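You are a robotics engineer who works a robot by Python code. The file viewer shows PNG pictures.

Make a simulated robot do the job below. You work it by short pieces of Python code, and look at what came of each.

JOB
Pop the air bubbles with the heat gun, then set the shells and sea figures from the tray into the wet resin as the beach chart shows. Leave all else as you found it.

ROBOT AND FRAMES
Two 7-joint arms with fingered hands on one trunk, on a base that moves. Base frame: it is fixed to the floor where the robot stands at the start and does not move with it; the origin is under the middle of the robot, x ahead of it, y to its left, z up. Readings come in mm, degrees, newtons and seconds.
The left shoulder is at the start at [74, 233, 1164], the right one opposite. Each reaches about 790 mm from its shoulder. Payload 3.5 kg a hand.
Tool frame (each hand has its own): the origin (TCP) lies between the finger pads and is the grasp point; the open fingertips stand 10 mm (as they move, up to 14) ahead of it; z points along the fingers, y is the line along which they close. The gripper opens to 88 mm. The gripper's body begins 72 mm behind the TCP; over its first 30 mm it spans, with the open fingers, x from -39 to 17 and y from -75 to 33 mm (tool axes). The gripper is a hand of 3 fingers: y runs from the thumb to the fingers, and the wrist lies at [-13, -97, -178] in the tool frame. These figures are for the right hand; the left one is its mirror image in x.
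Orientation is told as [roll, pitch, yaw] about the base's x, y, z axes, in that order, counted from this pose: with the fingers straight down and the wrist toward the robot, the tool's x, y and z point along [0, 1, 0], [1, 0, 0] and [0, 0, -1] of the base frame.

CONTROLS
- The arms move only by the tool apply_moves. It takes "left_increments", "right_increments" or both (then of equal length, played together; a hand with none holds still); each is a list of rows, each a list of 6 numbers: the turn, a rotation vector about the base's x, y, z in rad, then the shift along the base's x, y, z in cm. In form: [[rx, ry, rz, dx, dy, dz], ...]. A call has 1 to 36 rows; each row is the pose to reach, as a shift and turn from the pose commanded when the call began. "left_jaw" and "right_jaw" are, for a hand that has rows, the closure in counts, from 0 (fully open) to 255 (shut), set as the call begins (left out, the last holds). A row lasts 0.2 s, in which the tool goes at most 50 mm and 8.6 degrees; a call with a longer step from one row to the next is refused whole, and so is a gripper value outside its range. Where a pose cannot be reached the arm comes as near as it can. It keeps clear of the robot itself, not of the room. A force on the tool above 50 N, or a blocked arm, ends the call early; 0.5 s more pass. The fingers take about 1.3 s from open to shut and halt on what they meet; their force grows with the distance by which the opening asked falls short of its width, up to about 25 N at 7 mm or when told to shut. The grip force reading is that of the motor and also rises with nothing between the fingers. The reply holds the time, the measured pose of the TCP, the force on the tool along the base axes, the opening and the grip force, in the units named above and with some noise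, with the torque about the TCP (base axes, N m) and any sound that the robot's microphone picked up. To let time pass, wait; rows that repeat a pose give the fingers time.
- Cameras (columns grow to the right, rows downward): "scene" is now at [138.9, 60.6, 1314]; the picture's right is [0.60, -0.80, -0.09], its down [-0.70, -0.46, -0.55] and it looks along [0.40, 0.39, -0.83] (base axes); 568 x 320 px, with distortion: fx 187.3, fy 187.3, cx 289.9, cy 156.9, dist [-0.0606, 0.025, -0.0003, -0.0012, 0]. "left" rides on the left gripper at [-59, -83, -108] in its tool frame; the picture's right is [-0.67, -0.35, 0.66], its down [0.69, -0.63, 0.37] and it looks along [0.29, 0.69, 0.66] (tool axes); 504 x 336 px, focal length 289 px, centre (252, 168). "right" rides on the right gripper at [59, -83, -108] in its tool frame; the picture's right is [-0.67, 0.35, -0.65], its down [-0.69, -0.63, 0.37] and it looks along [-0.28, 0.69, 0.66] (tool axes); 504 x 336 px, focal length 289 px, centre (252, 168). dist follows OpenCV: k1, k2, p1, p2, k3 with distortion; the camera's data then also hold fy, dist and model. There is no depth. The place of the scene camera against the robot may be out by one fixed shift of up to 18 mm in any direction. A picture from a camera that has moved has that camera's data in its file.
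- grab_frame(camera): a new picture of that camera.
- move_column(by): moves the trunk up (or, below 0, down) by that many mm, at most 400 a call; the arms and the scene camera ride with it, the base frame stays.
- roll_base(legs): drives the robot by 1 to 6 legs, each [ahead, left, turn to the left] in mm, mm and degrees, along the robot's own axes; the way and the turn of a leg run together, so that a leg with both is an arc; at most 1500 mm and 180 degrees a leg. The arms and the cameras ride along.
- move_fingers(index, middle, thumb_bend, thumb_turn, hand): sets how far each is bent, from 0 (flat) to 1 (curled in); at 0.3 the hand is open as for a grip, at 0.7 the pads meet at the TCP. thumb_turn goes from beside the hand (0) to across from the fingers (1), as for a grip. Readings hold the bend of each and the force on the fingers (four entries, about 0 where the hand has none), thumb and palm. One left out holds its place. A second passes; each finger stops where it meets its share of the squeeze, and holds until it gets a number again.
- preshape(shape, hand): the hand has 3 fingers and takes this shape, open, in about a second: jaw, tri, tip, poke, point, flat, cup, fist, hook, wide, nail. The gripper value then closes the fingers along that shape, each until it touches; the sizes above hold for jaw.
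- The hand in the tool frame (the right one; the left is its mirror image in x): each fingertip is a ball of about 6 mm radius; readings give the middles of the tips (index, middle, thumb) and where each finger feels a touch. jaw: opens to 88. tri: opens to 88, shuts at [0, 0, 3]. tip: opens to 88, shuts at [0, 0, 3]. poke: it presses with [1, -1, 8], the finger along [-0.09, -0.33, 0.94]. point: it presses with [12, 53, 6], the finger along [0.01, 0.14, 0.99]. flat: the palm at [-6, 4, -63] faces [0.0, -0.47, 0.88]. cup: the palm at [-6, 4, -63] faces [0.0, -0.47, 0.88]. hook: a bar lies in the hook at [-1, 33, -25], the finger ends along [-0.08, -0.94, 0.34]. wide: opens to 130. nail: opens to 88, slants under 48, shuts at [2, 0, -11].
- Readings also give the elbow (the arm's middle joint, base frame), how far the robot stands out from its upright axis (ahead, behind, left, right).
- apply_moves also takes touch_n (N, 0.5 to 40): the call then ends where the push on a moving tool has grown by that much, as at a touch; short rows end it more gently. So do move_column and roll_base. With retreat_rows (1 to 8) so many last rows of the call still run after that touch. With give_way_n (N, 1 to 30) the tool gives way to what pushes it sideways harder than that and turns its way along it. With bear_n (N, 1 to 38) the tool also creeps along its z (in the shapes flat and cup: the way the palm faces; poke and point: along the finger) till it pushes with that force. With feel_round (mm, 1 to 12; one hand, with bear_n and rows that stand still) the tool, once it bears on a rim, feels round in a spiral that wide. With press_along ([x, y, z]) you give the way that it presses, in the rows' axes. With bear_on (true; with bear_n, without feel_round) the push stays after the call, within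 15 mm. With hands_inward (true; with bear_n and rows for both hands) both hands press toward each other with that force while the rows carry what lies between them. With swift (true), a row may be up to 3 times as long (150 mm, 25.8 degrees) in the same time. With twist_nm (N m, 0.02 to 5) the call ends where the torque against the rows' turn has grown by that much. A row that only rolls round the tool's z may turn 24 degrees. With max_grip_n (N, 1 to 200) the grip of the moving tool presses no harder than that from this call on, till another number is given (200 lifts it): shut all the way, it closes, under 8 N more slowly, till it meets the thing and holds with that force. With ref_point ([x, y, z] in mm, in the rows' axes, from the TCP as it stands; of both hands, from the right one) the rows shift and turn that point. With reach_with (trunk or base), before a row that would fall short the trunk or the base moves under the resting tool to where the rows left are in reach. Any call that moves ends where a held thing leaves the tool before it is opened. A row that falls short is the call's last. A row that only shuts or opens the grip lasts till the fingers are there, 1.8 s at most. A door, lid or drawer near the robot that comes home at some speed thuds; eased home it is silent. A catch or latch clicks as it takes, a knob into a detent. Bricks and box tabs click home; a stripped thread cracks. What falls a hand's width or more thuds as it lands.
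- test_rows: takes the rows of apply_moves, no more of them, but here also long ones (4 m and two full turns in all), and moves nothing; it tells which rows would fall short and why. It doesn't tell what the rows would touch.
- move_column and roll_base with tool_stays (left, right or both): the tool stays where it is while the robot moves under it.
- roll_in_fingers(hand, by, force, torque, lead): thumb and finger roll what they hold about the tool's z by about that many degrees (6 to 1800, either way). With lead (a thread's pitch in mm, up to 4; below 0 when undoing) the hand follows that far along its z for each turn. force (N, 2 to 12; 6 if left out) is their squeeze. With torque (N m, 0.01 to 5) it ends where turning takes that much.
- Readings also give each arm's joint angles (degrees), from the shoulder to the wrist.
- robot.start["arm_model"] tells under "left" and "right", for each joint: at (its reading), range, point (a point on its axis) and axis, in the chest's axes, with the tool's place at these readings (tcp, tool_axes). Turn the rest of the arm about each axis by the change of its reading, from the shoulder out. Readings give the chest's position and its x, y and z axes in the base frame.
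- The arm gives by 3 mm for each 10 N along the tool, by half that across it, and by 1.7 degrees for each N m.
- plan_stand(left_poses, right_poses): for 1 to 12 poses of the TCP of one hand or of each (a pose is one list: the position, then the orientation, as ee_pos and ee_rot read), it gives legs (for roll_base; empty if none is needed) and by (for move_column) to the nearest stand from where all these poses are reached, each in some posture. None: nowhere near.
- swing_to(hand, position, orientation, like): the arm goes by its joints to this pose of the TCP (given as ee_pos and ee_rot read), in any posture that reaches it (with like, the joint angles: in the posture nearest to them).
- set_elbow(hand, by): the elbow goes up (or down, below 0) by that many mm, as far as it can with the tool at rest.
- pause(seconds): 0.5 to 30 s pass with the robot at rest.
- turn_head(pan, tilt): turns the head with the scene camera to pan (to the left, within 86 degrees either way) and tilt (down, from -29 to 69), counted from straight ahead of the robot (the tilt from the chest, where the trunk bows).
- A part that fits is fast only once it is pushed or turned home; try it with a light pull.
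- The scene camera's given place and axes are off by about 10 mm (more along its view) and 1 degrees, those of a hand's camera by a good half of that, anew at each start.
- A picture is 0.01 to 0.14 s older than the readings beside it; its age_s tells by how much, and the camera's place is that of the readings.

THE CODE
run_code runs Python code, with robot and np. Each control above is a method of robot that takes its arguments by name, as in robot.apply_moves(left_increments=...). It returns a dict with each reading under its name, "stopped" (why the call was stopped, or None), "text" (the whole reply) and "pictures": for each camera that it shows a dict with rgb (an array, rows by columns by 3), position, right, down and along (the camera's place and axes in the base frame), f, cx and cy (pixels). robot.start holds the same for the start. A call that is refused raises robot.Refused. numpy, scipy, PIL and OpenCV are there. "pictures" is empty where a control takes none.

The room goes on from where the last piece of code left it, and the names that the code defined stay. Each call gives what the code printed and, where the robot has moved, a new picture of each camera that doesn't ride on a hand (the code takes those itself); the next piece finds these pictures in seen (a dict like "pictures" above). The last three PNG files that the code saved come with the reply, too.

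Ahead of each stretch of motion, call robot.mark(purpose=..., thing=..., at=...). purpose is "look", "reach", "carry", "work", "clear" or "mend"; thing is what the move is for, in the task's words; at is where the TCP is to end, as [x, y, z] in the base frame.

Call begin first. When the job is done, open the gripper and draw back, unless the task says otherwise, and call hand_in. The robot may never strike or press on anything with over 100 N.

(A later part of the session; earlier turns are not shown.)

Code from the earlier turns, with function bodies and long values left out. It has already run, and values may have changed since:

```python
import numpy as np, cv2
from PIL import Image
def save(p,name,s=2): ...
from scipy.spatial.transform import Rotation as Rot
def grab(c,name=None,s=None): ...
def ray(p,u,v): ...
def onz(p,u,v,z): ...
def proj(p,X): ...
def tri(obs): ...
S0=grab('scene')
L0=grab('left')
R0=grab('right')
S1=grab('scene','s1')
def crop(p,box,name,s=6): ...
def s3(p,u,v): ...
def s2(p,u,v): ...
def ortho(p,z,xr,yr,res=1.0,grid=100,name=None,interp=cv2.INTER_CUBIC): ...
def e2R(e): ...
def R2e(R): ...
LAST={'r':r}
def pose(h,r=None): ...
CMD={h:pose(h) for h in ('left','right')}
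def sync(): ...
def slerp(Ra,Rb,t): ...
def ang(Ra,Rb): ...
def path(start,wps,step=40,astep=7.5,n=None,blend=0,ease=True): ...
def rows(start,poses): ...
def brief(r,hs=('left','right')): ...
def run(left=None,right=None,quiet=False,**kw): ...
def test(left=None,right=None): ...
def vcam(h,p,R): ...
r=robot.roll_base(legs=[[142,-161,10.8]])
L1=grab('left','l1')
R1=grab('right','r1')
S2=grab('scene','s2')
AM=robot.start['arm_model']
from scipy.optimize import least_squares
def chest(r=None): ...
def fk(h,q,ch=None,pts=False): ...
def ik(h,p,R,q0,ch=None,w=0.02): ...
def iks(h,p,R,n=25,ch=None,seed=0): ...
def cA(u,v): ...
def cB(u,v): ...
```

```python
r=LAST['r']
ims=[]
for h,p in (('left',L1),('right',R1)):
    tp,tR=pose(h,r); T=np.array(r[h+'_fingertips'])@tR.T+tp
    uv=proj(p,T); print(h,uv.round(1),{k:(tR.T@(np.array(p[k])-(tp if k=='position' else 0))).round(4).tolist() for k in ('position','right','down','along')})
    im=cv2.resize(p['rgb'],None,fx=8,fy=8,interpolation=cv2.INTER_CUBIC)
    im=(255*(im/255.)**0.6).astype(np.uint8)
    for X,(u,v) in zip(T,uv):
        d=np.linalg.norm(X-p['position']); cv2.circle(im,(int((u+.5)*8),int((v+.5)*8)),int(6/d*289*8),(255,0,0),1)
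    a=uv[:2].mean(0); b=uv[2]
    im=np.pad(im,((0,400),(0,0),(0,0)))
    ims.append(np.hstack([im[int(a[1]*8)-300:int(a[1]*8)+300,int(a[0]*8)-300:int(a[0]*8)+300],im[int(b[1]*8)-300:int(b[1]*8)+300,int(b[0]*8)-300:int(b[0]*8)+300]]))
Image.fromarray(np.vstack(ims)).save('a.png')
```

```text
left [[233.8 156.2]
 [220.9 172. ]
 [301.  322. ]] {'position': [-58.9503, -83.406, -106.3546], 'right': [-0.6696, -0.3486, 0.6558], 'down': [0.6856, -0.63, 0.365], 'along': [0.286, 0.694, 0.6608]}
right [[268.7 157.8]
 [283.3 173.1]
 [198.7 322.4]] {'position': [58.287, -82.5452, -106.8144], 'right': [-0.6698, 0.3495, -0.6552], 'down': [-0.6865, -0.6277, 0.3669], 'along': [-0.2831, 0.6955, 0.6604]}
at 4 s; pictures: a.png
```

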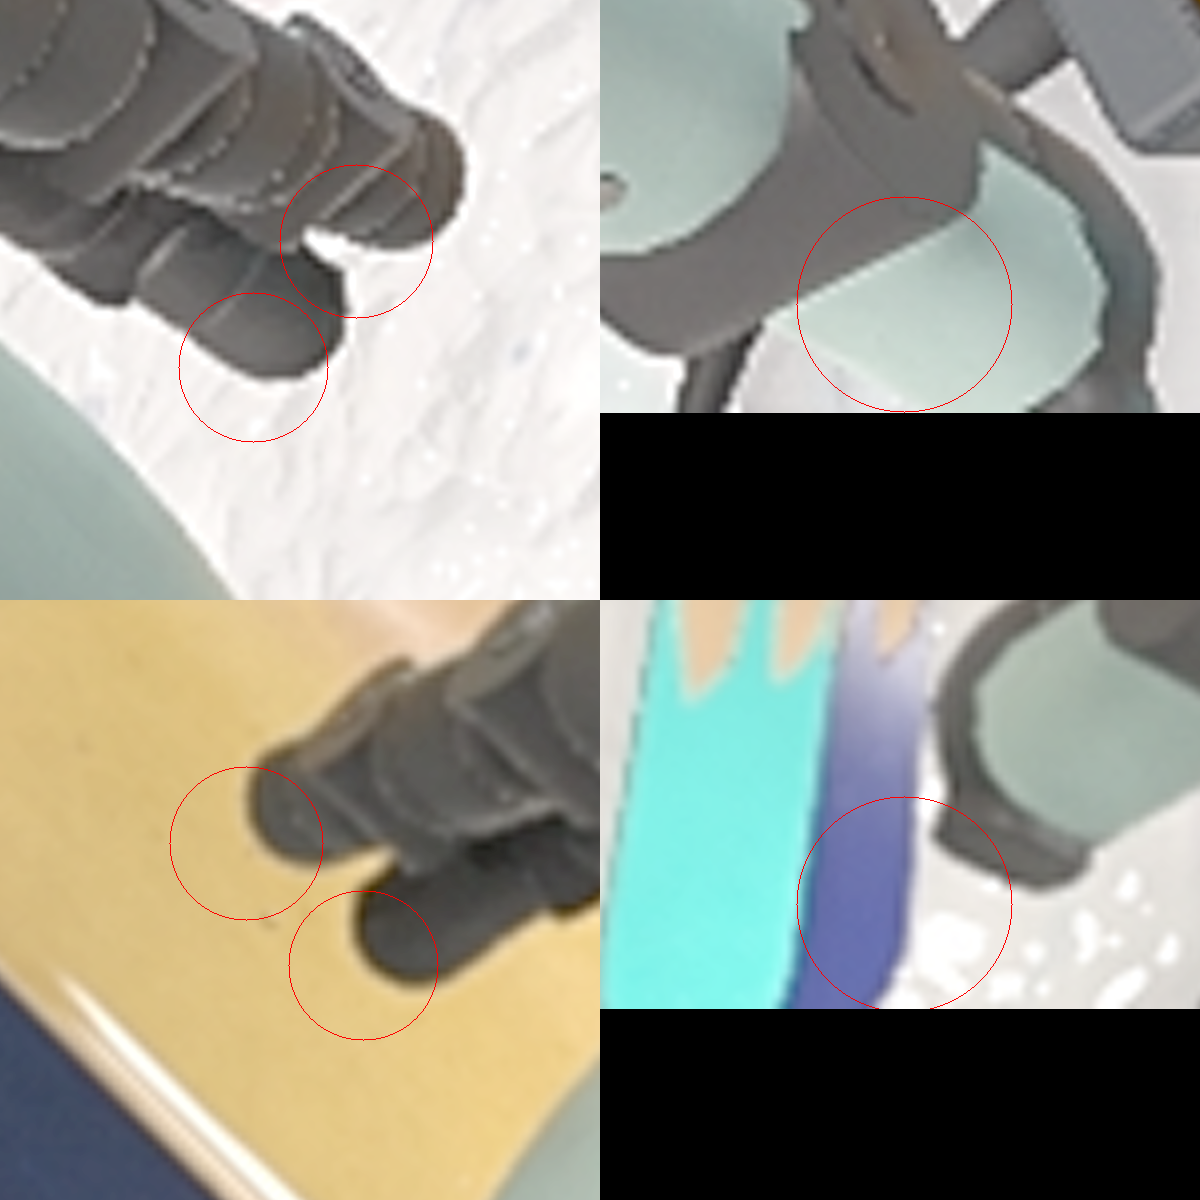

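```python
from scipy.sparse import lil_matrix
VIEWS={}
def addview(name,cam,p,r=None):
    r=r or LAST['r']; VIEWS[name]=dict(cam=cam,p=p,head=r['robot x, y, heading'][2],r=r)
r0=robot.start; r1=LAST['r']
for n,c,p,rr in [('L0','left',L0,r0),('R0','right',R0,r0),('S0','scene',S0,r0),('S1','scene',S1,r0),('L1','left',L1,r1),('R1','right',R1,r1),('S2','scene',S2,r1)]: addview(n,c,p,rr)
CAL={'left':np.zeros(6),'right':np.zeros(6),'scene':np.zeros(6),'shift':np.zeros(3)}
def corr(p,cam,cal=None,head=None):
    cal=cal or CAL; d=cal[cam]
    A=np.array([p['right'],p['down'],p['along']]).T
    A2=A@Rot.from_rotvec(np.radians(d[3:])).as_matrix()
    q=dict(p); q['position']=np.array(p['position'])+A@d[:3]
    if cam=='scene':
        hd=LAST['r']['robot x, y, heading'][2] if head is None else head
        q['position']=q['position']+Rot.from_euler('z',hd,degrees=True).apply(cal['shift'])
    q['right'],q['down'],q['along']=A2.T
    return q
def V(n,cal=None): v=VIEWS[n]; return corr(v['p'],v['cam'],cal,v['head'])
def o3(n,u,v): return (n,(u+.5)/3-.5,(v+.5)/3-.5)
def o2(n,u,v): return (n,(u+.5)/2-.5,(v+.5)/2-.5)
def oc(n,box,s,u,v): return (n,box[0]+(u+.5)/s-.5,box[1]+(v+.5)/s-.5)
A_=lambda u,v: oc('L0',(320,0),6,u,v); B_=lambda u,v: oc('L1',(330,20),6,u,v); C_=lambda u,v: oc('S1',(75,170),10,u,v)
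TR=[[A_(646,473),B_(510,990),C_(749,680),o3('S2',301,833)],
 [A_(557,520),B_(410,1003)],[A_(449,636),B_(276,1096)],[A_(443,97),B_(390,464)],[A_(708,181),B_(632,705),C_(872,548)],
 [A_(815,58),B_(779,600)],[A_(770,233),B_(681,797)],[A_(940,288),B_(834,950)],[A_(459,270),B_(379,656)],
 [A_(297,1047),o2('L1',672,538),C_(267,908)],[A_(213,755),B_(70,1046),C_(614,612),o3('S2',297,775)],
 [o2('L0',578,241),o2('L1',564,323),C_(521,362),o3('S2',308,670)],[o2('L0',620,333),o2('L1',579,447),C_(305,660)],
 [B_(659,365),C_(1044,386),o3('S2',430,733),o3('S0',993,395)],[B_(714,407),C_(1038,420),o3('S2',424,747),o3('S0',987,404)],
 [B_(822,512),C_(1017,494),o3('S2',406,778),o2('R0',157,20)],
 [o2('R0',351,94),o2('R1',73,40),o3('S0',1067,425),o3('S1',622,607),o3('S2',521,727)],
 [o2('R0',765,56),o2('R1',771,119),o3('S0',1475,160),o3('S1',792,276),o3('S2',820,323)],
 [o2('R0',819,38),o2('R1',838,104),o3('S0',1559,100),o3('S1',804,237),o3('S2',838,281)],
 [o2('R0',732,21),o2('R1',733,75),o3('S0',1406,158),o3('S1',756,286),o3('S2',778,329)],
 [o2('R0',773,127),o2('R1',779,203),o3('S0',1541,209),o3('S1',843,291),o3('S2',878,345)],
 [o3('S0',1072,402),o3('S1',614,586),o3('S2',508,708),o2('R0',385,47)],
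 [o3('S0',1157,171),o3('S1',586,351),o3('S2',584,386)],
 [o3('S1',1168,461),o3('S2',1243,608),o2('R0',872,598)],[o3('S1',1099,560),o3('S2',1126,746),o2('R0',778,630)],
 [o3('S1',520,115),o3('S2',530,133)],[o3('S1',819,97),o3('S2',868,122)],
 [o3('S0',1217,133),o3('S1',621,309),o3('S2',625,344)],[o3('S0',1319,148),o3('S1',698,296),o3('S2',711,336)],
 [o3('S0',817,595),o3('S1',510,955)],
 [o3('S1',1210,492),o3('S2',1298,659)],[o3('S1',1146,510),o3('S2',1203,674)],
 [o2('R0',506,361),o2('R1',320,443)],[o2('R0',408,383),o2('R1',123,462)],
]
TIPS=[('L1','left',0,239.3,148.6),('L1','left',1,223.7,165.1),('R1','right',0,276.9,152.8),('R1','right',1,290.2,167.7)]
KNOWN=[]
def unpack(x): return {'left':x[0:6],'right':x[6:12],'scene':x[12:18],'shift':x[18:21]}
def ba(tracks,verbose=True):
    global CAL
    X0=np.array([tri([(V(n),u,v) for n,u,v in t])[0] for t in tracks])
    by={}
    for i,t in enumerate(tracks):
        for n,u,v in t: by.setdefault(n,[]).append((i,u,v))
    by={n:np.array(a) for n,a in by.items()}
    sig=np.array([4,4,4,.6,.6,.6]*2+[6,6,9,.8,.8,.8]+[8,8,8])
    def f(x):
        cal=unpack(x); X=x[21:].reshape(-1,3); res=[x[:21]/sig]
        for n,h,k,u,v in TIPS:
            rr=VIEWS[n]['r']; p=VIEWS[n]['p']
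            # tip in nominal camera frame, free of reading noise
            T=np.array(rr[h+'_fingertips'][k])-NOM[h]['position']
            Xc=np.array([T@NOM[h][a] for a in ('right','down','along')])
            Xw=np.array(p['position'])+np.array([p['right'],p['down'],p['along']]).T@Xc
            res.append((proj(V(n,cal),Xw)[0]-[u,v])/0.7)
        for n,Xw,u,v in KNOWN: res.append((proj(V(n,cal),Xw)[0]-[u,v])/0.7)
        for n,a in by.items():
            res.append(((proj(V(n,cal),X[a[:,0].astype(int)])-a[:,1:])/0.8).ravel())
        return np.concatenate(res)
    x0=np.r_[CAL['left'],CAL['right'],CAL['scene'],CAL['shift'],X0.ravel()]
    m=len(f(x0)); Sp=lil_matrix((m,len(x0)),dtype=int); Sp[:,:21]=1; k=21+2*len(TIPS)+2*len(KNOWN)
    for n,a in by.items():
        for i in a[:,0].astype(int): Sp[k:k+2,21+3*i:24+3*i]=1; k+=2
    s=least_squares(f,x0,loss='soft_l1',f_scale=1.5,x_scale='jac',jac_sparsity=Sp if len(tracks)>80 else None,max_nfev=60)
    CAL=unpack(s.x.copy())
    if verbose:
        for k_,v in CAL.items(): print(k_,v.round(2))
        print('tips',s.fun[21:21+2*len(TIPS)].round(1),'rms',np.sqrt(np.mean(s.fun[21:]**2)).round(2))
    return s.x[21:].reshape(-1,3)
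NOM={'left':dict(position=np.array([-58.7,-83.3,-107.3]),right=np.array([-0.670,-0.349,0.655]),down=np.array([0.686,-0.629,0.366]),along=np.array([0.284,0.694,0.661])),
     'right':dict(position=np.array([58.5,-83.,-107.5]),right=np.array([-0.670,0.349,-0.655]),down=np.array([-0.686,-0.628,0.367]),along=np.array([-0.283,0.695,0.661]))}
X=ba(TR)
for t,x in zip(TR,X): print(x.round(1),[ (n,round(float(np.linalg.norm(proj(V(n),x)[0]-[u,v])),1)) for n,u,v in t])
```

```text
left [-1.4   0.95  2.48 -1.32 -0.13 -0.13]
right [ -4.53   4.92 -10.94   0.51  -0.47   0.72]
scene [ 1.9   1.17 -2.33 -0.09  0.01  0.2 ]
shift [ 4.64 -6.02 -0.35]
tips [-2.4  0.1  1.  -0.7 -0.6  0.7  0.1 -0.1] rms 0.89
[459.6 295.4 809.9] [('L0', 0.1), ('L1', 0.2), ('S1', 0.2), ('S2', 0.4)]
[466.2 308.8 808.4] [('L0', 0.3), ('L1', 0.3)]
[463.6 334.5 807.8] [('L0', 0.2), ('L1', 0.2)]
[542.4 262.7 829.3] [('L0', 0.6), ('L1', 0.5)]
[480.4 259.  830.5] [('L0', 0.1), ('L1', 0.1), ('S1', 0.7)]
[481.7 237.  832.6] [('L0', 0.1), ('L1', 0.1)]
[464.9 261.8 828.8] [('L0', 0.0), ('L1', 0.0)]
[435.6 259.7 829.1] [('L0', 0.0), ('L1', 0.0)]
[522.3 281.8 812.6] [('L0', 0.4), ('L1', 0.3)]
[424.3 403.6 800.5] [('L0', 0.4), ('L1', 0.6), ('S1', 0.7)]
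[517.5 375.2 758.5] [('L0', 0.3), ('L1', 0.6), ('S1', 0.3), ('S2', 0.2)]
[623.3 440.9 755.2] [('L0', 0.2), ('L1', 0.3), ('S1', 0.2), ('S2', 0.0)]
[516.9 458.7 762. ] [('L0', 0.5), ('L1', 0.7), ('S1', 0.5)]
[531.1 225.  826.1] [('L1', 0.1), ('S1', 0.3), ('S2', 0.8), ('S0', 0.7)]
[518.9 224.1 825.8] [('L1', 0.1), ('S1', 0.3), ('S2', 0.6), ('S0', 0.0)]
[494.3 225.  818.6] [('L1', 4.2), ('S1', 1.9), ('S2', 1.8), ('R0', 7.9)]
[532.7 138.3 837. ] [('R0', 0.4), ('R1', 0.8), ('S0', 0.8), ('S1', 0.5), ('S2', 1.4)]
[1070.  -100.8  923.7] [('R0', 0.4), ('R1', 0.3), ('S0', 0.3), ('S1', 0.1), ('S2', 0.1)]
[1095.8 -128.   976.2] [('R0', 0.4), ('R1', 0.4), ('S0', 0.4), ('S1', 0.4), ('S2', 0.2)]
[1058.6  -40.5  918.2] [('R0', 0.4), ('R1', 0.2), ('S0', 0.6), ('S1', 0.4), ('S2', 0.5)]
[1078.3 -186.3  884.3] [('R0', 0.5), ('R1', 0.6), ('S0', 0.4), ('S1', 0.4), ('S2', 0.2)]
[531.4 137.6 874.6] [('S0', 0.6), ('S1', 0.7), ('S2', 0.8), ('R0', 0.6)]
[978.7 223.6 873.7] [('S0', 0.5), ('S1', 0.5), ('S2', 0.5)]
[ 688.4 -626.4  764.4] [('S1', 0.5), ('S2', 0.3), ('R0', 0.2)]
[ 533.5 -420.2  768.5] [('S1', 0.6), ('S2', 0.9), ('R0', 0.4)]
[1100.4  240.8 1160.7] [('S1', 0.0), ('S2', 0.0)]
[1171.8 -167.6 1162.2] [('S1', 0.3), ('S2', 0.2)]
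[1029.4  171.1  912.2] [('S0', 0.5), ('S1', 0.6), ('S2', 0.1)]
[1042.9   52.1  916.5] [('S0', 0.1), ('S1', 0.4), ('S2', 0.2)]
[408.1 570.3 -39.9] [('S0', 0.1), ('S1', 0.0)]
[ 623.5 -661.9  758.1] [('S1', 0.3), ('S2', 0.2)]
[ 605.9 -536.6  763.6] [('S1', 0.1), ('S2', 0.1)]
[540.6 -56.9 763.2] [('R0', 0.4), ('R1', 0.3)]
[466.6  -5.2 759.8] [('R0', 0.3), ('R1', 0.2)]
at 4 s; pictures: none, as the robot has not moved
```

```python
def Rz(a): return Rot.from_euler('z',a,degrees=True).as_matrix()
def Ry(a): return Rot.from_euler('y',a,degrees=True).as_matrix()
def Rx(a): return Rot.from_euler('x',a,degrees=True).as_matrix()
G0=Rz(3.4)@Rx(-5.0)   # gun axes on the table: nozzle, handle, left side
TG=np.diag([1,-1,-1.])
AX=np.array([520,247,797.])
print('nozzle',onz(V('L1'),*B_(180,190)[1:],797),onz(V('S1'),*C_(1050,128)[1:],797),onz(V('S2'),*o3('S2',477,620)[1:],797))
print('rib',tri([(V('L0'),*A_(405,518)[1:]),(V('L1'),*B_(275,910)[1:])]),'neck',tri([(V('L0'),*A_(545,332)[1:]),(V('L1'),*B_(453,765)[1:])]))
ZP=874
P0=np.array([531.4,137.6,ZP]); HD=10.9
EF=Rz(HD)[:,0]; ER=-Rz(HD)[:,1]
def pan(u,v,z=0): return P0+u*ER+v*EF+np.array([0,0,z])   # u to the right, v away
def gunR(tilt,yaw,roll): return Rz(yaw)@Ry(90-tilt)@Rx(-(90-roll))
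def gunpose(T,d,tilt,yaw,roll):
    G=gunR(tilt,yaw,roll); return T-G[:,0]*(d+135)-G[:,2]*15, G@TG
print(gunR(0,0,0).round(2))
grasp=(AX-15*G0[:,2],G0@TG); print(grasp[0],R2e(grasp[1]))
for tilt,yaw,roll in [(30,11,15),(45,11,20),(40,30,20),(20,30,10)]:
    ps=[gunpose(pan(u,v),80,tilt,yaw,roll) for u,v in [(-20,30),(475,30),(-20,430),(475,430)]]
    t=robot.plan_stand(left_poses=[list(map(float,np.r_[p,R2e(R)])) for p,R in ps]); print(tilt,yaw,roll,t['text'])
    print([ (p+R@[13,-97,-178]).round().tolist() for p,R in ps])
```

```text
nozzle [664.29797364 257.45515265 797.        ] [661.80251087 257.59496746 797.        ] [659.60163364 257.18864198 797.        ]
rib (array([498.36909937, 320.26805487, 798.11949652]), [0.4, 0.4]) neck (array([499.10841186, 282.88302088, 808.73714155]), [0.1, 0.1])
[[ 0. -1.  0.]
 [ 0.  0.  1.]
 [-1. -0.  0.]]
[520.07753337 245.694965   782.05707953] [  0.   -5.  -86.6]
30 11 15 legs: [[0.0, 150.0, 0.0], [0.0, 0.0, -60.0]]
by: -200.0
[[379.0, 314.0, 1023.0], [473.0, -172.0, 1023.0], [772.0, 390.0, 1023.0], [866.0, -96.0, 1023.0]]
45 11 20 legs: [[0.0, 75.0, 0.0], [0.0, 0.0, -30.0]]
by: -200.0
[[357.0, 314.0, 992.0], [450.0, -172.0, 992.0], [750.0, 389.0, 992.0], [843.0, -97.0, 992.0]]
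40 30 20 legs: [[0.0, 0.0, -30.0]]
by: -200.0
[[328.0, 246.0, 1006.0], [422.0, -240.0, 1006.0], [721.0, 321.0, 1006.0], [814.0, -165.0, 1006.0]]
20 30 10 legs: [[0.0, 75.0, 0.0], [0.0, 0.0, -60.0]]
by: -100.0
[[354.0, 250.0, 1041.0], [447.0, -236.0, 1041.0], [747.0, 326.0, 1041.0], [840.0, -160.0, 1041.0]]
at 4 s; pictures: scene
```

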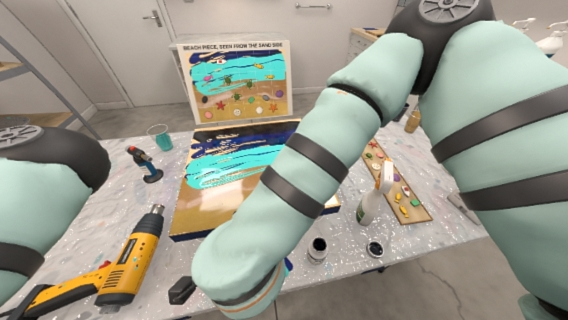

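```python
robot.mark(purpose='reach',thing='heat gun switch',at=list(map(float,CMD['right'][0])))
r=robot.preshape(shape='poke',hand='right'); LAST['r']=r; print(r['right_fingertips'],r['right_bend'],r['right_ee_pos'])
R2=grab('right','r2'); addview('R2','right',R2)
pre=(grasp[0]+105*G0[:,2],grasp[1])
pl=path(CMD['left'],[pre],step=40,astep=7.5)
print(len(pl)); test(left=pl+[grasp])
q=LAST['r']['left_joint angles']
for p,R in pl+[grasp]:
    q,e=ik('left',p,R,q); print(q.round(),round(e,1),fk('left',q,pts=True)[2][3].round())
print([onz(V('S2'),*o3('S2',u,v)[1:],760).round() for u,v in [(640,925),(850,872),(1200,775),(1450,705)]])
print([onz(V('S0'),*o3('S0',u,v)[1:],760).round() for u,v in [(730,825),(790,880),(870,955),(1000,955)]])
```

```text
[[0.8, 1.8, 3.0], [-8.0, -3.0, -36.7], [10.6, 2.8, -30.8]] [0.7, 0.91, 1.0, 0.9] [489.1, -70.2, 949.5]
14
every row is in reach
left fingertips at the last pose, as now bent (base frame): [[516.0, 195.0, 785.0], [530.0, 195.0, 784.0], [515.0, 294.0, 777.0]]
[103.   9. 108. 133.  67. 140.   6.] 0.0 [ 486.  120. 1174.]
[105.  10. 112. 131.  65. 139.  -0.] 0.0 [ 485.  121. 1186.]
[107.  11. 115. 129.  63. 138.  -6.] 0.0 [ 484.  122. 1195.]
[109.  12. 118. 126.  61. 137. -11.] 0.0 [ 483.  124. 1202.]
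[110.  13. 121. 123.  59. 136. -16.] 0.0 [ 482.  125. 1207.]
[110.  13. 124. 120.  57. 135. -20.] 0.0 [ 482.  126. 1211.]
[111.  13. 126. 117.  55. 133. -23.] 0.0 [ 481.  127. 1213.]
[111.  14. 128. 113.  53. 132. -26.] 0.0 [ 481.  127. 1213.]
[111.  14. 131. 110.  51. 131. -29.] 0.0 [ 481.  127. 1212.]
[111.  14. 133. 106.  49. 130. -32.] 0.0 [ 482.  126. 1210.]
[110.  13. 134. 102.  47. 129. -34.] 0.0 [ 482.  125. 1207.]
[110.  13. 136.  98.  44. 128. -36.] 0.0 [ 483.  123. 1203.]
[109.  12. 138.  94.  42. 127. -38.] 0.0 [ 484.  122. 1199.]
[109.  12. 139.  92.  40. 127. -39.] 0.0 [ 484.  121. 1196.]
[ 95.   8. 140.  83.  56. 120. -35.] 0.0 [ 482.  125. 1113.]
[array([401.,  24., 760.]), array([ 435., -146.,  760.]), array([ 504., -489.,  760.]), array([ 566., -801.,  760.])]
[array([ 44., 192., 760.]), array([ 46., 123., 760.]), array([ 48.,  42., 760.]), array([108., -38., 760.])]
at 5 s; pictures: scene, r2.png
```

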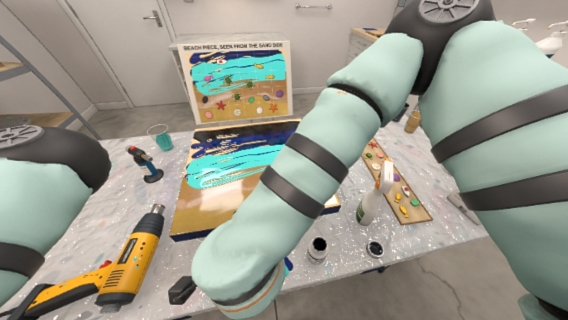

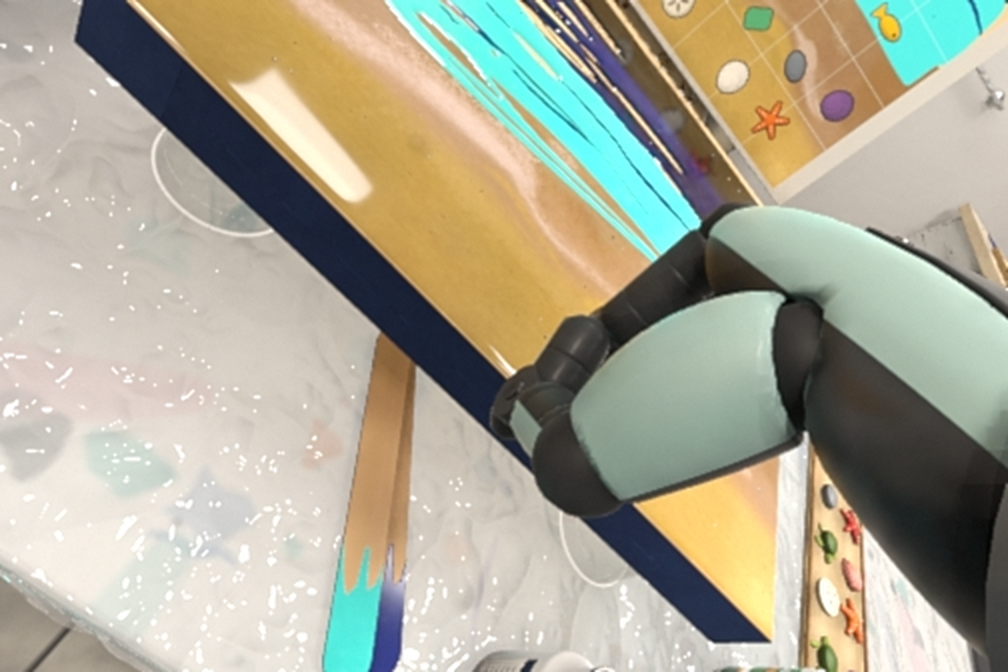

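```python
def chest_at(x,y,hd,dz=0):
    R=Rz(hd)@Ry(8.2); return np.array([x,y,1147.+dz])+Rz(hd)@[15.3,-1.4,0]+Rz(hd)@[4,2,0], R
def fkq(h,q,ch):
    m=FKM[h]; R=np.eye(3); t=np.zeros(3); P=[];Ax=[]
    for i in range(7):
        a,p,K,K2=m['j'][i]; P.append(R@p+t); Ax.append(R@a)
        th=np.radians(q[i]-m['at'][i]); Ri=np.eye(3)+np.sin(th)*K+(1-np.cos(th))*K2
        t=R@(p-Ri@p)+t; R=R@Ri
    cp,cR=ch
    return cR@(R@m['tcp']+t)+cp, cR@R@m['T'], np.array(P)@cR.T+cp, np.array(Ax)@cR.T
FKM={}
for h in AM:
    m=AM[h]; js=[]
    for a,p in zip(m['axis'],m['point']):
        a=np.array(a)/np.linalg.norm(a); K=np.array([[0,-a[2],a[1]],[a[2],0,-a[0]],[-a[1],a[0],0]]); js.append((a,np.array(p),K,K@K))
    U,_,Vt=np.linalg.svd(np.array(m['tool_axes']).T)
    FKM[h]=dict(j=js,at=m['at'],tcp=np.array(m['tcp']),T=U@Vt,rg=np.array(m['range']))
def ikq(h,p,R,q,ch,it=30,cen=0.05):
    q=np.array(q,float); rg=FKM[h]['rg']; mid=rg.mean(1); half=(rg[:,1]-rg[:,0])/2
    for k in range(it):
        a,B,P,Ax=fkq(h,q,ch); E=R@B.T
        e=np.r_[p-a,Rot.from_matrix(E).as_rotvec()*200]
        J=np.vstack([np.cross(Ax,a-P).T,Ax.T*200])*np.pi/180
        x=(q-mid)/half; W=np.diag(1/(1+30*x**10))
        Jp=W@J.T@np.linalg.inv(J@W@J.T+0.05*np.eye(6))
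        g=-cen*half*x**5*(k<it-6)
        dq=Jp@e+(np.eye(7)-Jp@J)@g; mx=np.abs(dq).max()
        if mx>15: dq*=15/mx
        q=np.clip(q+dq,rg[:,0]+1,rg[:,1]-1)
    a,B,P,Ax=fkq(h,q,ch)
    return q,np.linalg.norm(np.r_[p-a,Rot.from_matrix(R@B.T).as_rotvec()*200]),P
def follow(h,start,wps,q,ch,show=False):
    out=[]
    for w in wps:
        worst=0
        for p,R in path(start,[w],step=60,astep=12,ease=False):
            q,e,P=ikq(h,p,R,q,ch,it=14); worst=max(worst,e)
        out.append((q.copy(),worst,P)); start=w
        if show: print(np.round(w[0]),R2e(w[1]).round(),'q',q.round(),'err',round(worst,1),'elb',P[3].round(),'wr',P[5].round())
    return out
ch0=chest()
o=follow('left',CMD['left'],[pre,grasp],LAST['r']['left_joint angles'],ch0,True); qg=o[-1][0]
lift=(grasp[0]+[0,0,220],grasp[1])
for st in [(155,-146,11),(240,-130,11),(280,-150,0),(235,-135,-15)]:
    ch=chest_at(*st); print('stand',st)
    for tilt,yaw,roll in [(30,11,15),(30,30,15)]:
        wps=[lift]+[gunpose(pan(u,v),80,tilt,yaw,roll) for u,v in [(-40,20),(230,20),(490,20),(490,230),(230,230),(-40,230),(-40,440),(230,440),(480,440)]]
        o=follow('left',grasp,wps,qg,ch); print(tilt,yaw,roll,[int(e) for q,e,P in o],[int(P[3][2]) for q,e,P in o])
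```

```text
[520. 255. 887.] [  0.  -5. -87.] q [105.   7. 131.  92.  38. 139. -48.] err 0.0 elb [ 487.  106. 1168.] wr [ 526.  367. 1055.]
[520. 246. 782.] [  0.  -5. -87.] q [ 88.   2. 127.  83.  57. 137. -44.] err 0.0 elb [ 474.  104. 1073.] wr [526. 358. 951.]
stand (155, -146, 11)
30 11 15 [0, 80, 269, 637, 645, 211, 111, 71, 56, 115] [1271, 1310, 1379, 1296, 1283, 1173, 1247, 1089, 1093, 1096]
30 30 15 [0, 99, 380, 701, 727, 638, 100, 21, 22, 146] [1271, 1318, 1272, 1339, 1339, 1216, 1013, 1092, 1094, 1128]
stand (240, -130, 11)
30 11 15 [0, 47, 289, 643, 644, 563, 166, 123, 0, 53] [1285, 1304, 1398, 1303, 1306, 1238, 1298, 1089, 1113, 1087]
30 30 15 [0, 33, 286, 656, 779, 661, 313, 489, 614, 1031] [1285, 1263, 1052, 1051, 1056, 1054, 1059, 1056, 1056, 1056]
stand (280, -150, 0)
30 11 15 [0, 0, 135, 488, 503, 433, 662, 576, 529, 567] [1303, 1305, 1053, 1051, 1052, 1056, 1352, 1035, 1056, 961]
30 30 15 [0, 0, 206, 553, 587, 507, 183, 316, 435, 640] [1303, 1286, 1051, 1051, 1055, 1056, 1257, 1140, 1056, 1055]
stand (235, -135, -15)
30 11 15 [0, 0, 130, 436, 422, 357, 108, 228, 382, 596] [1321, 1288, 1101, 1053, 1055, 1109, 1290, 1156, 1098, 1056]
30 30 15 [0, 0, 179, 514, 506, 429, 128, 183, 397, 587] [1321, 1265, 1051, 1052, 1056, 1056, 1307, 1181, 1057, 1056]
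at 5 s; pictures: none, as the robot has not moved
```

```python
def sols(h,p,R,ch,n=40,seed=0):
    g=np.random.default_rng(seed); rg=FKM[h]['rg']; out=[]
    for i in range(n):
        q,e,P=ikq(h,np.array(p,float),R,g.uniform(rg[:,0],rg[:,1]),ch,it=45)
        if e<1 and all(np.abs(q-o[0]).max()>25 for o in out): out.append((q,P))
    return out
print('grasp')
SG=sols('left',*grasp,ch0)
for q,P in SG: print(q.round(),P[3].round())
for st in [(240,-130,11),(235,-135,-15)]:
    ch=chest_at(*st)
    for u,v in [(-40,20),(230,20),(490,20),(230,230),(-40,440),(480,440)]:
        print(st,u,v)
        for q,P in sols('left',*gunpose(pan(u,v),80,30,11,15),ch,n=16): print('   ',q.round(),P[3].round())
```

```text
grasp
[  88.    1.  127.   83.  -18. -138. -119.] [ 474.  103. 1072.]
[  28.   57.  -23.   82. -108.   98.   62.] [242. 350. 990.]
[  95.   64. -142.   83. -156.  -57. -123.] [ 368.  335. 1189.]
[  25.   48.  -11.   82.  128. -110.  -51.] [241. 327. 958.]
[ 56.  74. -77.  84. -61.  67.  59.] [ 283.  379. 1103.]
[ 88.   2. 127.  83.  57. 137. -44.] [ 474.  104. 1073.]
[ 41.  69. -51.  83. -81.  78.  63.] [ 260.  376. 1057.]
(240, -130, 11) -40 20
    [  60.  118. -105.  137.   13.   78.   61.] [ 199.  394. 1249.]
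    [-38.  69.  20. 134. -18.  60. 113.] [  87.  368. 1085.]
    [  42.  117.  -87.  137. -119.  -80.  -77.] [ 208.  394. 1255.]
    [-11.  19.  37. 136. 158. -95.  36.] [152. 213. 873.]
    [  11.   -3.   56.  137. -111.  136.  155.] [279. 127. 842.]
    [166. 100. 142. 132.  15.  87.  47.] [ 247.  392. 1278.]
(240, -130, 11) 230 20
(240, -130, 11) 490 20
    [ 80.   3. -87. 110. 125.  63. -35.] [ 550.   86. 1042.]
    [ 127.   -5. -111.  109.    5.  -97. -122.] [ 534.  -18. 1244.]
    [ 35.  -9. -64. 109.  -5. -33. 101.] [397.  52. 883.]
(240, -130, 11) 230 230
    [  79.   56.  -88.  112.  -86.  -36. -116.] [ 479.  333. 1126.]
    [ 38.  32. -31. 111. 110. -25.  16.] [407. 271. 929.]
    [  28.  -18.    8.  110. -137.   89.  160.] [384.  37. 880.]
    [ 28.   3.  -8. 110.  98. -62.  29.] [383. 139. 869.]
(240, -130, 11) -40 440
(240, -130, 11) 480 440
(235, -135, -15) -40 20
    [  17.  129. -112.  135.  -10.  126.    7.] [ 410.  329. 1307.]
    [-44.   8.  61. 135. -60. 101. 137.] [128. 184. 956.]
    [  10.  128. -106.  135.  -99. -128.  -85.] [ 420.  328. 1305.]
    [  52.  138. -137.  134.   -9.  113.   28.] [ 331.  330. 1309.]
    [149.  94. 108. 129. -16. 138. -15.] [ 477.  325. 1288.]
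(235, -135, -15) 230 20
(235, -135, -15) 490 20
    [ 111.   17. -113.  128.   16. -120. -129.] [ 641.  -58. 1210.]
    [ 53.  20. -72. 128. 121.  71. -64.] [591.  58. 947.]
    [ 14.  -5. -49. 127.  -5. -39.  83.] [382.  22. 847.]
(235, -135, -15) 230 230
    [   8.   73.  -19.  131. -101.  -15. -124.] [ 466.  346. 1047.]
    [-57. 142.  24. 126.  77.  86.  27.] [ 567.  238. 1273.]
    [  68.   94.  -94.  133.  -74.  -54. -121.] [ 534.  325. 1188.]
    [  3.  49.  -2. 131. 108. -16.  18.] [424. 297. 942.]
    [  46.   93.  -68.  133.  -78.  -46. -124.] [ 520.  336. 1161.]
    [  74.   94. -101.  133.   77.   56.   30.] [ 538.  321. 1195.]
    [  24.  -18.   41.  132. -141.  106.  157.] [420. -21. 865.]
    [ 11.   3.  23. 131. 101. -74.  37.] [399.  94. 844.]
(235, -135, -15) -40 440
    [ 20.  71.  -3.  54. -32.  86. 119.] [ 504.  328. 1052.]
    [  59.   90.  -92.   56.  -99. -100.  -31.] [ 540.  323. 1159.]
    [  42.   39.   64.   56.  136. -127.   35.] [575. 213. 978.]
    [ 62.  90. -97.  56.  21. 101.  86.] [ 543.  321. 1162.]
    [ 25.  54.  28.  55. -75.  96. 132.] [520. 288. 995.]
(235, -135, -15) 480 440
    [ 86.  38. -91.  53. -95. -39. -86.] [ 670.   77. 1119.]
    [ 61.   8.   6.  52. 108. -43.  -9.] [611.   4. 985.]
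    [ 64.  26. -32.  53. -31.  25. 131.] [ 640.   64. 1019.]
    [  65.   -3.   33.   53. -123.   58.  143.] [596. -44. 991.]
    [ 92. -13. 105.  53.  50. -86. -19.] [ 596. -116. 1084.]
    [103.  -6. 138.  53. 156.  90.  96.] [ 613. -109. 1137.]
at 5 s; pictures: none, as the robot has not moved
```

```python
pre=(grasp[0]+190*G0[:,2],grasp[1])
qpre,e,P=ikq('left',*pre,[56,74,-77,84,-61,67,59],ch0); print(qpre.round(),e,P[3].round(),P[5].round())
q0=np.array(LAST['r']['left_joint angles'])
for t in np.linspace(0,1,9):
    a,B,P,_=fkq('left',q0+(qpre-q0)*t,ch0); print(a.round(),R2e(B).round(),'elb',P[3].round(),'wr',P[5].round())
def aim(u,v,d=80):
    f=np.clip(v/440,0,1); g=np.clip(u/455,0,1)
    return gunpose(pan(u,v),d,10+28*f,0+28*f,15)
for st in [(155,-146,11),(240,-130,11),(258,-137,8),(250,-150,3)]:
    ch=chest_at(*st); print('stand',st)
    wps=[lift]+[aim(u,v) for u,v in [(-40,20),(100,20),(230,20),(490,20),(490,230),(230,230),(-40,230),(-40,440),(230,440),(480,440)]]
    o=follow('left',pre,wps,qpre,ch,show=st[0]==258); print([int(e) for q,e,P in o],[int(P[3][2]) for q,e,P in o],[int(q[3]) for q,e,P in o])
```

```text
[ 71.  91. -71.  95. -64.  86.  66.] 3.044592559271781e-12 [ 244.  391. 1195.] [ 525.  375. 1140.]
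[404. 352. 992.] [ 0. -0. 11.] elb [ 486.  122. 1172.] wr [ 307.  346. 1170.]
[ 305.  408. 1070.] [13. 16. 26.] elb [ 476.  176. 1178.] wr [ 276.  363. 1266.]
[ 202.  402. 1177.] [33. 27. 53.] elb [ 458.  224. 1183.] wr [ 263.  339. 1360.]
[ 140.  325. 1292.] [58. 26. 91.] elb [ 434.  266. 1186.] wr [ 284.  285. 1430.]
[ 162.  199. 1378.] [ 73.  10. 126.] elb [ 406.  301. 1187.] wr [ 345.  228. 1459.]
[ 270.   83. 1389.] [ 72. -12. 159.] elb [ 373.  331. 1187.] wr [ 432.  197. 1434.]
[ 421.   40. 1304.] [  53.  -28. -162.] elb [ 336.  357. 1187.] wr [ 513.  211. 1360.]
[ 529.  106. 1144.] [  23.  -26. -118.] elb [ 293.  378. 1189.] wr [ 554.  276. 1253.]
[519. 262. 971.] [  0.  -5. -87.] elb [ 244.  391. 1195.] wr [ 525.  375. 1140.]
stand (155, -146, 11)
[0, 0, 0, 0, 0, 0, 0, 0, 15, 15, 109] [1205, 1196, 1163, 1084, 975, 1078, 1090, 1151, 1079, 1081, 1096] [98, 110, 123, 123, 89, 43, 89, 80, 11, 11, 3]
stand (240, -130, 11)
[0, 0, 0, 0, 0, 0, 0, 0, 0, 0, 42] [1238, 1240, 1164, 990, 923, 978, 1007, 1157, 1086, 1035, 1090] [117, 126, 140, 140, 104, 73, 111, 102, 62, 63, 9]
stand (258, -137, 8)
[ 520.  246. 1002.] [  0.  -5. -87.] q [ 64. 118. -70. 121. -51.  77.  65.] err 0.0 elb [ 255.  386. 1262.] wr [ 526.  358. 1171.]
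[ 498.  165. 1084.] [-87. -11. -14.] q [ 44. 120. -77. 128.   9.  81.  93.] err 0.0 elb [ 250.  382. 1268.] wr [ 449.  361. 1062.]
[ 524.   28. 1084.] [-87. -11. -14.] q [ 21. 100. -38. 143.  33.  36.  99.] err 10.2 elb [ 292.  409. 1182.] wr [ 480.  228. 1061.]
[ 549. -100. 1084.] [-87. -11. -14.] q [ 34.  58. -42. 143.  43. -14. 106.] err 38.5 elb [391. 354. 999.] wr [ 515.  101. 1054.]
[ 598. -355. 1084.] [-87. -11. -14.] q [ 44.  -3. -52. 111.  30. -40. 101.] err 0.0 elb [472.  68. 905.] wr [ 550. -160. 1062.]
[ 763. -338. 1068.] [-83. -24.  -2.] q [ 57.  -1. -45.  84.  20. -16.  90.] err 0.0 elb [525.  72. 953.] wr [ 677. -157. 1036.]
[ 714.  -82. 1068.] [-83. -24.  -2.] q [ 44.  49. -44. 118.  44.  -3.  86.] err 0.0 elb [449. 319. 993.] wr [ 628.   99. 1036.]
[ 663.  183. 1068.] [-83. -24.  -2.] q [ 43.  95. -60. 107.  22.  61.  94.] err 0.0 elb [ 327.  408. 1170.] wr [ 577.  364. 1036.]
[ 843.  184. 1041.] [-79. -36.   9.] q [ 58.  66. -62.  72.  18.  53.  90.] err 0.0 elb [ 450.  361. 1085.] wr [ 724.  344. 1002.]
[ 894.  -81. 1041.] [-79. -36.   9.] q [ 62.  33. -52.  75.  34.  17.  74.] err 0.0 elb [ 536.  237. 1015.] wr [ 776.   78. 1002.]
[ 941. -327. 1041.] [-79. -36.   9.] q [ 89. -14. -63.  11.  42.  30.  67.] err 15.9 elb [ 561.  -33. 1083.] wr [ 806. -163. 1011.]
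[0, 0, 10, 38, 0, 0, 0, 0, 0, 0, 15] [1261, 1268, 1181, 998, 905, 952, 993, 1170, 1085, 1014, 1082] [121, 128, 143, 143, 111, 83, 118, 106, 71, 75, 11]
stand (250, -150, 3)
[0, 0, 10, 48, 22, 0, 0, 0, 0, 0, 0] [1281, 1287, 1244, 1019, 890, 936, 1000, 1191, 1086, 1010, 1071] [120, 126, 143, 143, 116, 89, 120, 105, 72, 79, 16]
at 5 s; pictures: none, as the robot has not moved
```

```python
robot.mark(purpose='reach',thing='heat gun',at=list(map(float,grasp[0])))
try:
    r=robot.swing_to(hand='left',position=list(map(float,pre[0])),orientation=list(map(float,R2e(pre[1]))),like=list(map(float,qpre)))
    LAST['r']=r; sync(); brief(r)
    L2=grab('left','l2'); addview('L2','left',L2)
except robot.Refused as e: print('refused',e)
```

```text
refused it found no way there; nothing moved
at 5 s; pictures: scene
```

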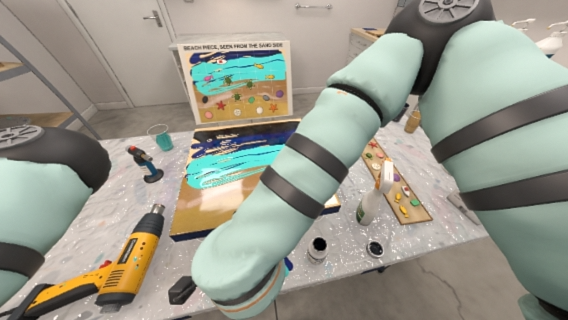

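```python
from scipy.optimize import minimize
def segdist(X,a,b):
    d=b-a; t=np.clip((X-a)@d/(d@d+1e-9),0,1); return np.linalg.norm(X-(a+np.outer(t,d)),axis=1)
def line_stats(h,qa,qb,ch,n=9):
    F=[fkq(h,qa+(qb-qa)*t,ch) for t in np.linspace(0,1,n)]
    T=np.array([f[0] for f in F]); E=np.array([f[2][3] for f in F]); W=np.array([f[2][5] for f in F])
    return F,T,E,W,segdist(T,T[0],T[-1]).max(),min(T[0,2],T[-1,2])-T[:,2].min(),np.linalg.norm(np.diff(T,axis=0),axis=1).sum()
rg=FKM['left']['rg']
def cost(q,q3max):
    F,T,E,W,dev,sink,L=line_stats('left',q0,q,ch0)
    rot=sum(ang(F[i][1],F[i+1][1]) for i in range(len(F)-1))
    c=L+np.linalg.norm(T[-1]-grasp[0])+2*(rot+ang(F[-1][1],grasp[1]))
    c+=10*max(0,dev-170)+10*max(0,sink-25)+10*max(0,930-E[:,2].min())+10*max(0,960-T[:,2].min())+10*max(0,q[2]-q3max)+10*max(0,20-q[5])+5*max(0,35-q[1])
    return c
best=[]
g=np.random.default_rng(1)
for q3max in (-10,-35):
  for k in range(3):
    x0=np.array([20,45,q3max-5,90,-50,100,40])+g.normal(0,15,7)
    s=minimize(cost,np.clip(x0,rg[:,0]+6,rg[:,1]-6),args=(q3max,),method='Powell',bounds=[(a+5,b-5) for a,b in rg],options=dict(maxfev=1500,xtol=0.5,ftol=1e-3))
    F,T,E,W,dev,sink,L=line_stats('left',q0,s.x,ch0)
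    print(q3max,round(s.fun),s.x.round(),'end',T[-1].round(),R2e(F[-1][1]).round(),'dev',round(dev),'sink',round(sink),'L',round(L),'elb',E[-1].round(),E[:,2].min().round()); best.append(s.x)
```

```text
-10 1269 [ 56.  18.  -9.  52.  39. 158.  97.] end [582. 358. 981.] [95.  3. 63.] dev 153 sink 0 L 397 elb [410. 185. 974.] 974.0
-10 1819 [133.  35. 116. 129.  52. 117.  -9.] end [ 374.  350. 1035.] [-2. -9. -9.] dev 7 sink 0 L 55 elb [ 405.  196. 1348.] 1172.0
-10 1193 [ 51.  15. -10.  74.  55. 159.  75.] end [597. 312. 961.] [86. 28. 44.] dev 170 sink 0 L 449 elb [392. 173. 948.] 948.0
-35 1671 [101.  40. -36. 126. -61. 159.  69.] end [ 284.   85. 1241.] [-29. -15. 174.] dev 170 sink 0 L 569 elb [ 452.  221. 1225.] 1172.0
-35 1804 [149.  71. -26. 139. -56. 158.  62.] end [ 166.  136. 1258.] [-36.  46. 167.] dev 135 sink 0 L 545 elb [ 249.  282. 1400.] 1172.0
-35 1861 [ 83.  -5.  62. 112.  31. 155.   7.] end [ 456.  338. 1070.] [21. 40. -1.] dev 19 sink 0 L 105 elb [ 473.   71. 1072.] 1072.0
at 5 s; pictures: none, as the robot has not moved
```

```python
pre=(grasp[0]+120*G0[:,2],grasp[1])
qpre,e,P=ikq('left',*pre,[56,74,-77,84,-61,67,59],ch0); print(qpre.round(),P[3].round())
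def cost2(q,qa=None,verbose=False):
    qa=q0 if qa is None else qa; c=0
    for a,b in ((qa,q),(q,qpre)):
        F,T,E,W,dev,sink,L=line_stats('left',a,b,ch0,n=7)
        rot=sum(ang(F[i][1],F[i+1][1]) for i in range(len(F)-1))
        c+=L+2*rot+0.3*np.abs(b-a).max()+10*max(0,dev-165)+10*max(0,sink-25)+10*max(0,865-E[:,2].min())+10*max(0,895-T[:,2].min())+10*max(0,980-W[:,2].min())+10*max(0,T[:,0].max()-640)
        if verbose: print('  dev',round(dev),'sink',round(sink),'L',round(L),'rot',round(rot),'end',T[-1].round(),R2e(F[-1][1]).round(),'elb',E[-1].round(),'min',E[:,2].min().round())
    return c+10*max(0,3-q[1])
res=[]
for k in range(5):
    x0=np.array([30,15,20,100,10,130,30])+g.normal(0,10,7)
    s=minimize(cost2,x0,method='Nelder-Mead',bounds=[(a+5,b-5) for a,b in rg],options=dict(maxfev=1300,initial_simplex=np.clip(np.vstack([x0,x0+20*np.eye(7)]),rg[:,0]+5,rg[:,1]-5)))
    print(round(s.fun),s.x.round()); cost2(s.x,verbose=True); res.append((s.fun,s.x))
```

```text
[ 65.  86. -73.  93. -63.  78.  65.] [ 256.  391. 1166.]
1564 [ 33.   5.   4.  92. -44. 159.  66.]
  dev 122 sink 0 L 351 rot 176 end [ 407.  193. 1072.] [108. -37.  96.] elb [316. 137. 881.] min 881.0
  dev 165 sink 0 L 507 rot 148 end [519. 256. 902.] [  0.  -5. -87.] elb [ 256.  391. 1166.] min 881.0
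1541 [ 46.  42.   9. 139. -96. 159.  78.]
  dev 159 sink 0 L 492 rot 225 end [ 298.  111. 1087.] [   1.  -10. -142.] elb [338. 305. 995.] min 995.0
  dev 96 sink 0 L 397 rot 65 end [519. 256. 902.] [  0.  -5. -87.] elb [ 256.  391. 1166.] min 995.0
1549 [ 41.  35.  10. 130. -91. 157.  84.]
  dev 164 sink 0 L 493 rot 231 end [ 311.  114. 1100.] [  -2.  -27. -138.] elb [329. 283. 962.] min 962.0
  dev 102 sink 0 L 405 rot 59 end [519. 256. 902.] [  0.  -5. -87.] elb [ 256.  391. 1166.] min 962.0
1555 [ 44.  41.   7. 139. -92. 155.  77.]
  dev 165 sink 0 L 507 rot 221 end [ 295.  104. 1082.] [   3.  -13. -145.] elb [331. 303. 986.] min 986.0
  dev 97 sink 0 L 400 rot 67 end [519. 256. 902.] [  0.  -5. -87.] elb [ 256.  391. 1166.] min 986.0
1541 [ 46.  41.   9. 139. -96. 159.  79.]
  dev 158 sink 0 L 490 rot 225 end [ 297.  112. 1088.] [   0.  -10. -142.] elb [339. 304. 995.] min 995.0
  dev 97 sink 0 L 398 rot 65 end [519. 256. 902.] [  0.  -5. -87.] elb [ 256.  391. 1166.] min 995.0
at 5 s; pictures: none, as the robot has not moved
```

```python
def swivel(h,p,R,q,ch,sgn,n=120,step=4):
    rg=FKM[h]['rg']; out=[]; prev=None; q=np.array(q,float)
    for k in range(n):
        a,B,P,Ax=fkq(h,q,ch); J=np.vstack([np.cross(Ax,a-P).T,Ax.T*200])*np.pi/180
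        nv=np.linalg.svd(J)[2][-1]
        if prev is None:
            if (fkq(h,q+nv,ch)[2][3,2]-P[3,2])*sgn<0: nv=-nv
        elif nv@prev<0: nv=-nv
        prev=nv; out.append((q.copy(),P[3].copy())); q=q+nv*step
        for i in range(3):
            a,B,P,Ax=fkq(h,q,ch); J=np.vstack([np.cross(Ax,a-P).T,Ax.T*200])*np.pi/180
            q=q+np.linalg.pinv(J,rcond=1e-4)@np.r_[p-a,Rot.from_matrix(R@B.T).as_rotvec()*200]
        if (q<rg[:,0]).any() or (q>rg[:,1]).any(): break
    return out
for pos,e in [((470,330,990),(0,0,11)),((520,300,920),(0,0,11)),((520,300,920),(0,0,-20)),((520,280,920),(0,-10,0))]:
    X_=(np.array(pos,float),e2R(e)); q=follow('left',CMD['left'],[X_],q0,ch0)[-1][0]
    o=swivel('left',*X_,q,ch0,-1); print(pos,e,len(o))
    for q,E in o[::12]+[o[-1]]: print('   ',q.round(),E.round())
print('with gun')
for tcp,(tilt,yaw,roll) in [((620,200,1130),(60,20,15)),((600,200,1130),(30,11,15))]:
    X_=(np.array(tcp,float),gunR(tilt,yaw,roll)@TG); oo=follow('left',grasp,[lift,X_],qg,ch0); q=oo[-1][0]
    o=swivel('left',*X_,q,ch0,-1,n=160); print(tcp,tilt,yaw,roll,len(o),oo[-1][1])
    for q,E in o[::12]+[o[-1]]: print('   ',q.round(),E.round())
```

```text
(470, 330, 990) (0, 0, 11) 16
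    [109.  -1. 111. 131.  82. 120.  32.] [ 484.   60. 1189.]
    [ 88.  -5.  91. 131.  70. 153.  23.] [ 475.   70. 1080.]
    [ 84.  -5.  88. 131.  65. 162.  19.] [ 470.   75. 1062.]
(520, 300, 920) (0, 0, 11) 52
    [101. -13. 116. 126. 103. 109.  49.] [ 473.   12. 1124.]
    [ 74. -18.  86. 127. 102. 132.  56.] [ 435.   22. 1007.]
    [ 47.  -9.  56. 126. 108. 151.  69.] [368.  80. 914.]
    [ 30.   7.  37. 125. 130. 150.  97.] [296. 162. 876.]
    [ 21.  23.  25. 125. 157. 136. 127.] [240. 236. 883.]
    [ 19.  27.  23. 125. 163. 131. 135.] [228. 254. 890.]
(520, 300, 920) (0, 0, -20) 13
    [103.  -1. 120. 116.  80. 127.   8.] [ 485.   68. 1154.]
    [ 84.  -8.  98. 117.  71. 161.  -2.] [ 466.   63. 1055.]
    [ 84.  -8.  98. 117.  71. 161.  -2.] [ 466.   63. 1055.]
(520, 280, 920) (0, -10, 0) 46
    [101. -11. 121. 130. 104. 126.  25.] [ 475.   21. 1122.]
    [ 73. -19.  91. 131. 106. 146.  37.] [ 431.   19. 1001.]
    [ 47. -13.  63. 130. 121. 152.  59.] [363.  60. 913.]
    [ 30.  -2.  45. 130. 144. 142.  88.] [297. 120. 870.]
    [ 21.   9.  35. 129. 163. 130. 111.] [249. 173. 861.]
with gun
(620, 200, 1130) 60 20 15 1 131.09808822181654
    [129.  42. 146.  91.  28. 163.  -6.] [ 407.  228. 1322.]
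    [129.  42. 146.  91.  28. 163.  -6.] [ 407.  228. 1322.]
(600, 200, 1130) 30 11 15 1 96.73663619597453
    [128.  39. 146.  92.  26. 163.  23.] [ 417.  215. 1319.]
    [128.  39. 146.  92.  26. 163.  23.] [ 417.  215. 1319.]
at 5 s; pictures: none, as the robot has not moved
```

```python
def cost2(q,verbose=False):
    c=0
    for a,b in ((q0,q),(q,qpre)):
        F,T,E,W,dev,sink,L=line_stats('left',a,b,ch0,n=7)
        rot=sum(ang(F[i][1],F[i+1][1]) for i in range(len(F)-1))
        dt=np.linalg.norm(T-np.array([790,358,880]),axis=1).min(); ds=np.linalg.norm(T-np.array([185,50,1150]),axis=1).min()
        c+=L+2*rot+0.3*np.abs(b-a).max()+10*max(0,dev-160)+10*max(0,sink-25)+10*max(0,900-E[:,2].min())+10*max(0,895-T[:,2].min())+10*max(0,980-W[:,2].min())+10*max(0,190-dt)+10*max(0,260-ds)
        c+=10*np.maximum(0,np.minimum(980-T[:,2],240-T[:,1])).max()
        if verbose: print('  dev',round(dev),'sink',round(sink),'L',round(L),'rot',round(rot),'end',T[-1].round(),R2e(F[-1][1]).round(),'elb',E[-1].round(),'min',E[:,2].min().round())
    return c+10*max(0,3-q[1])
res=[]
for k in range(8):
    x0=np.clip(np.array([60,30,10,50,0,100,30])+g.normal(0,1,7)*[15,15,30,20,30,40,30],rg[:,0]+6,rg[:,1]-26)
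    s=minimize(cost2,x0,method='Nelder-Mead',bounds=[(a+5,b-5) for a,b in rg],options=dict(maxfev=1100,initial_simplex=np.clip(np.vstack([x0,x0+20*np.eye(7)]),rg[:,0]+5,rg[:,1]-5)))
    print(round(s.fun),s.x.round()); cost2(s.x,verbose=True); res.append((s.fun,s.x))
```

```text
1688 [ 68.   3.  23.  33. -56. 159.  74.]
  dev 123 sink 0 L 415 rot 199 end [ 609.  191. 1136.] [138. -35.  76.] elb [ 449.  114. 1012.] min 1012.0
  dev 104 sink 0 L 507 rot 151 end [519. 256. 902.] [  0.  -5. -87.] elb [ 256.  391. 1166.] min 1012.0
1679 [ 63.   3.  18.  44. -33. 151.  86.]
  dev 106 sink 0 L 354 rot 179 end [ 583.  234. 1116.] [126. -27.  76.] elb [435. 117. 988.] min 988.0
  dev 160 sink 0 L 585 rot 162 end [519. 256. 902.] [  0.  -5. -87.] elb [ 256.  391. 1166.] min 988.0
1702 [ 55.   3.  45.  63. -79. 159.  54.]
  dev 125 sink 1 L 392 rot 207 end [ 511.  230. 1121.] [130. -34. 125.] elb [404. 136. 951.] min 951.0
  dev 159 sink 0 L 535 rot 134 end [519. 256. 902.] [  0.  -5. -87.] elb [ 256.  391. 1166.] min 951.0
1638 [ 66.  20.  23.  94. -72. 159.  91.]
  dev 125 sink 0 L 421 rot 207 end [ 394.  183. 1235.] [ 32. -49. 180.] elb [ 436.  201. 1024.] min 1024.0
  dev 160 sink 0 L 549 rot 92 end [519. 256. 902.] [  0.  -5. -87.] elb [ 256.  391. 1166.] min 1024.0
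1647 [ 62.   9.  24.  42. -48. 159.  70.]
  dev 113 sink 0 L 351 rot 189 end [ 564.  260. 1121.] [131. -29.  91.] elb [431. 150. 989.] min 989.0
  dev 160 sink 0 L 552 rot 151 end [519. 256. 902.] [  0.  -5. -87.] elb [ 256.  391. 1166.] min 989.0
1679 [ 60.   3.  29.  49. -49. 156.  41.]
  dev 110 sink 0 L 359 rot 179 end [ 560.  237. 1124.] [142.  -8. 111.] elb [425. 125. 975.] min 975.0
  dev 160 sink 0 L 570 rot 163 end [519. 256. 902.] [  0.  -5. -87.] elb [ 256.  391. 1166.] min 975.0
1663 [ 53.  54. -17.  21. -14. 158.  73.]
  dev 95 sink 0 L 407 rot 207 end [ 470.  478. 1164.] [165. -49.  90.] elb [ 339.  336. 1049.] min 1049.0
  dev 158 sink 0 L 509 rot 136 end [519. 256. 902.] [  0.  -5. -87.] elb [ 256.  391. 1166.] min 1049.0
1664 [ 55.  54. -22.  19.  -8. 159.  76.]
  dev 85 sink 0 L 400 rot 205 end [ 472.  483. 1166.] [166. -47.  87.] elb [ 344.  334. 1053.] min 1053.0
  dev 158 sink 0 L 513 rot 139 end [519. 256. 902.] [  0.  -5. -87.] elb [ 256.  391. 1166.] min 1053.0
at 5 s; pictures: none, as the robot has not moved
```

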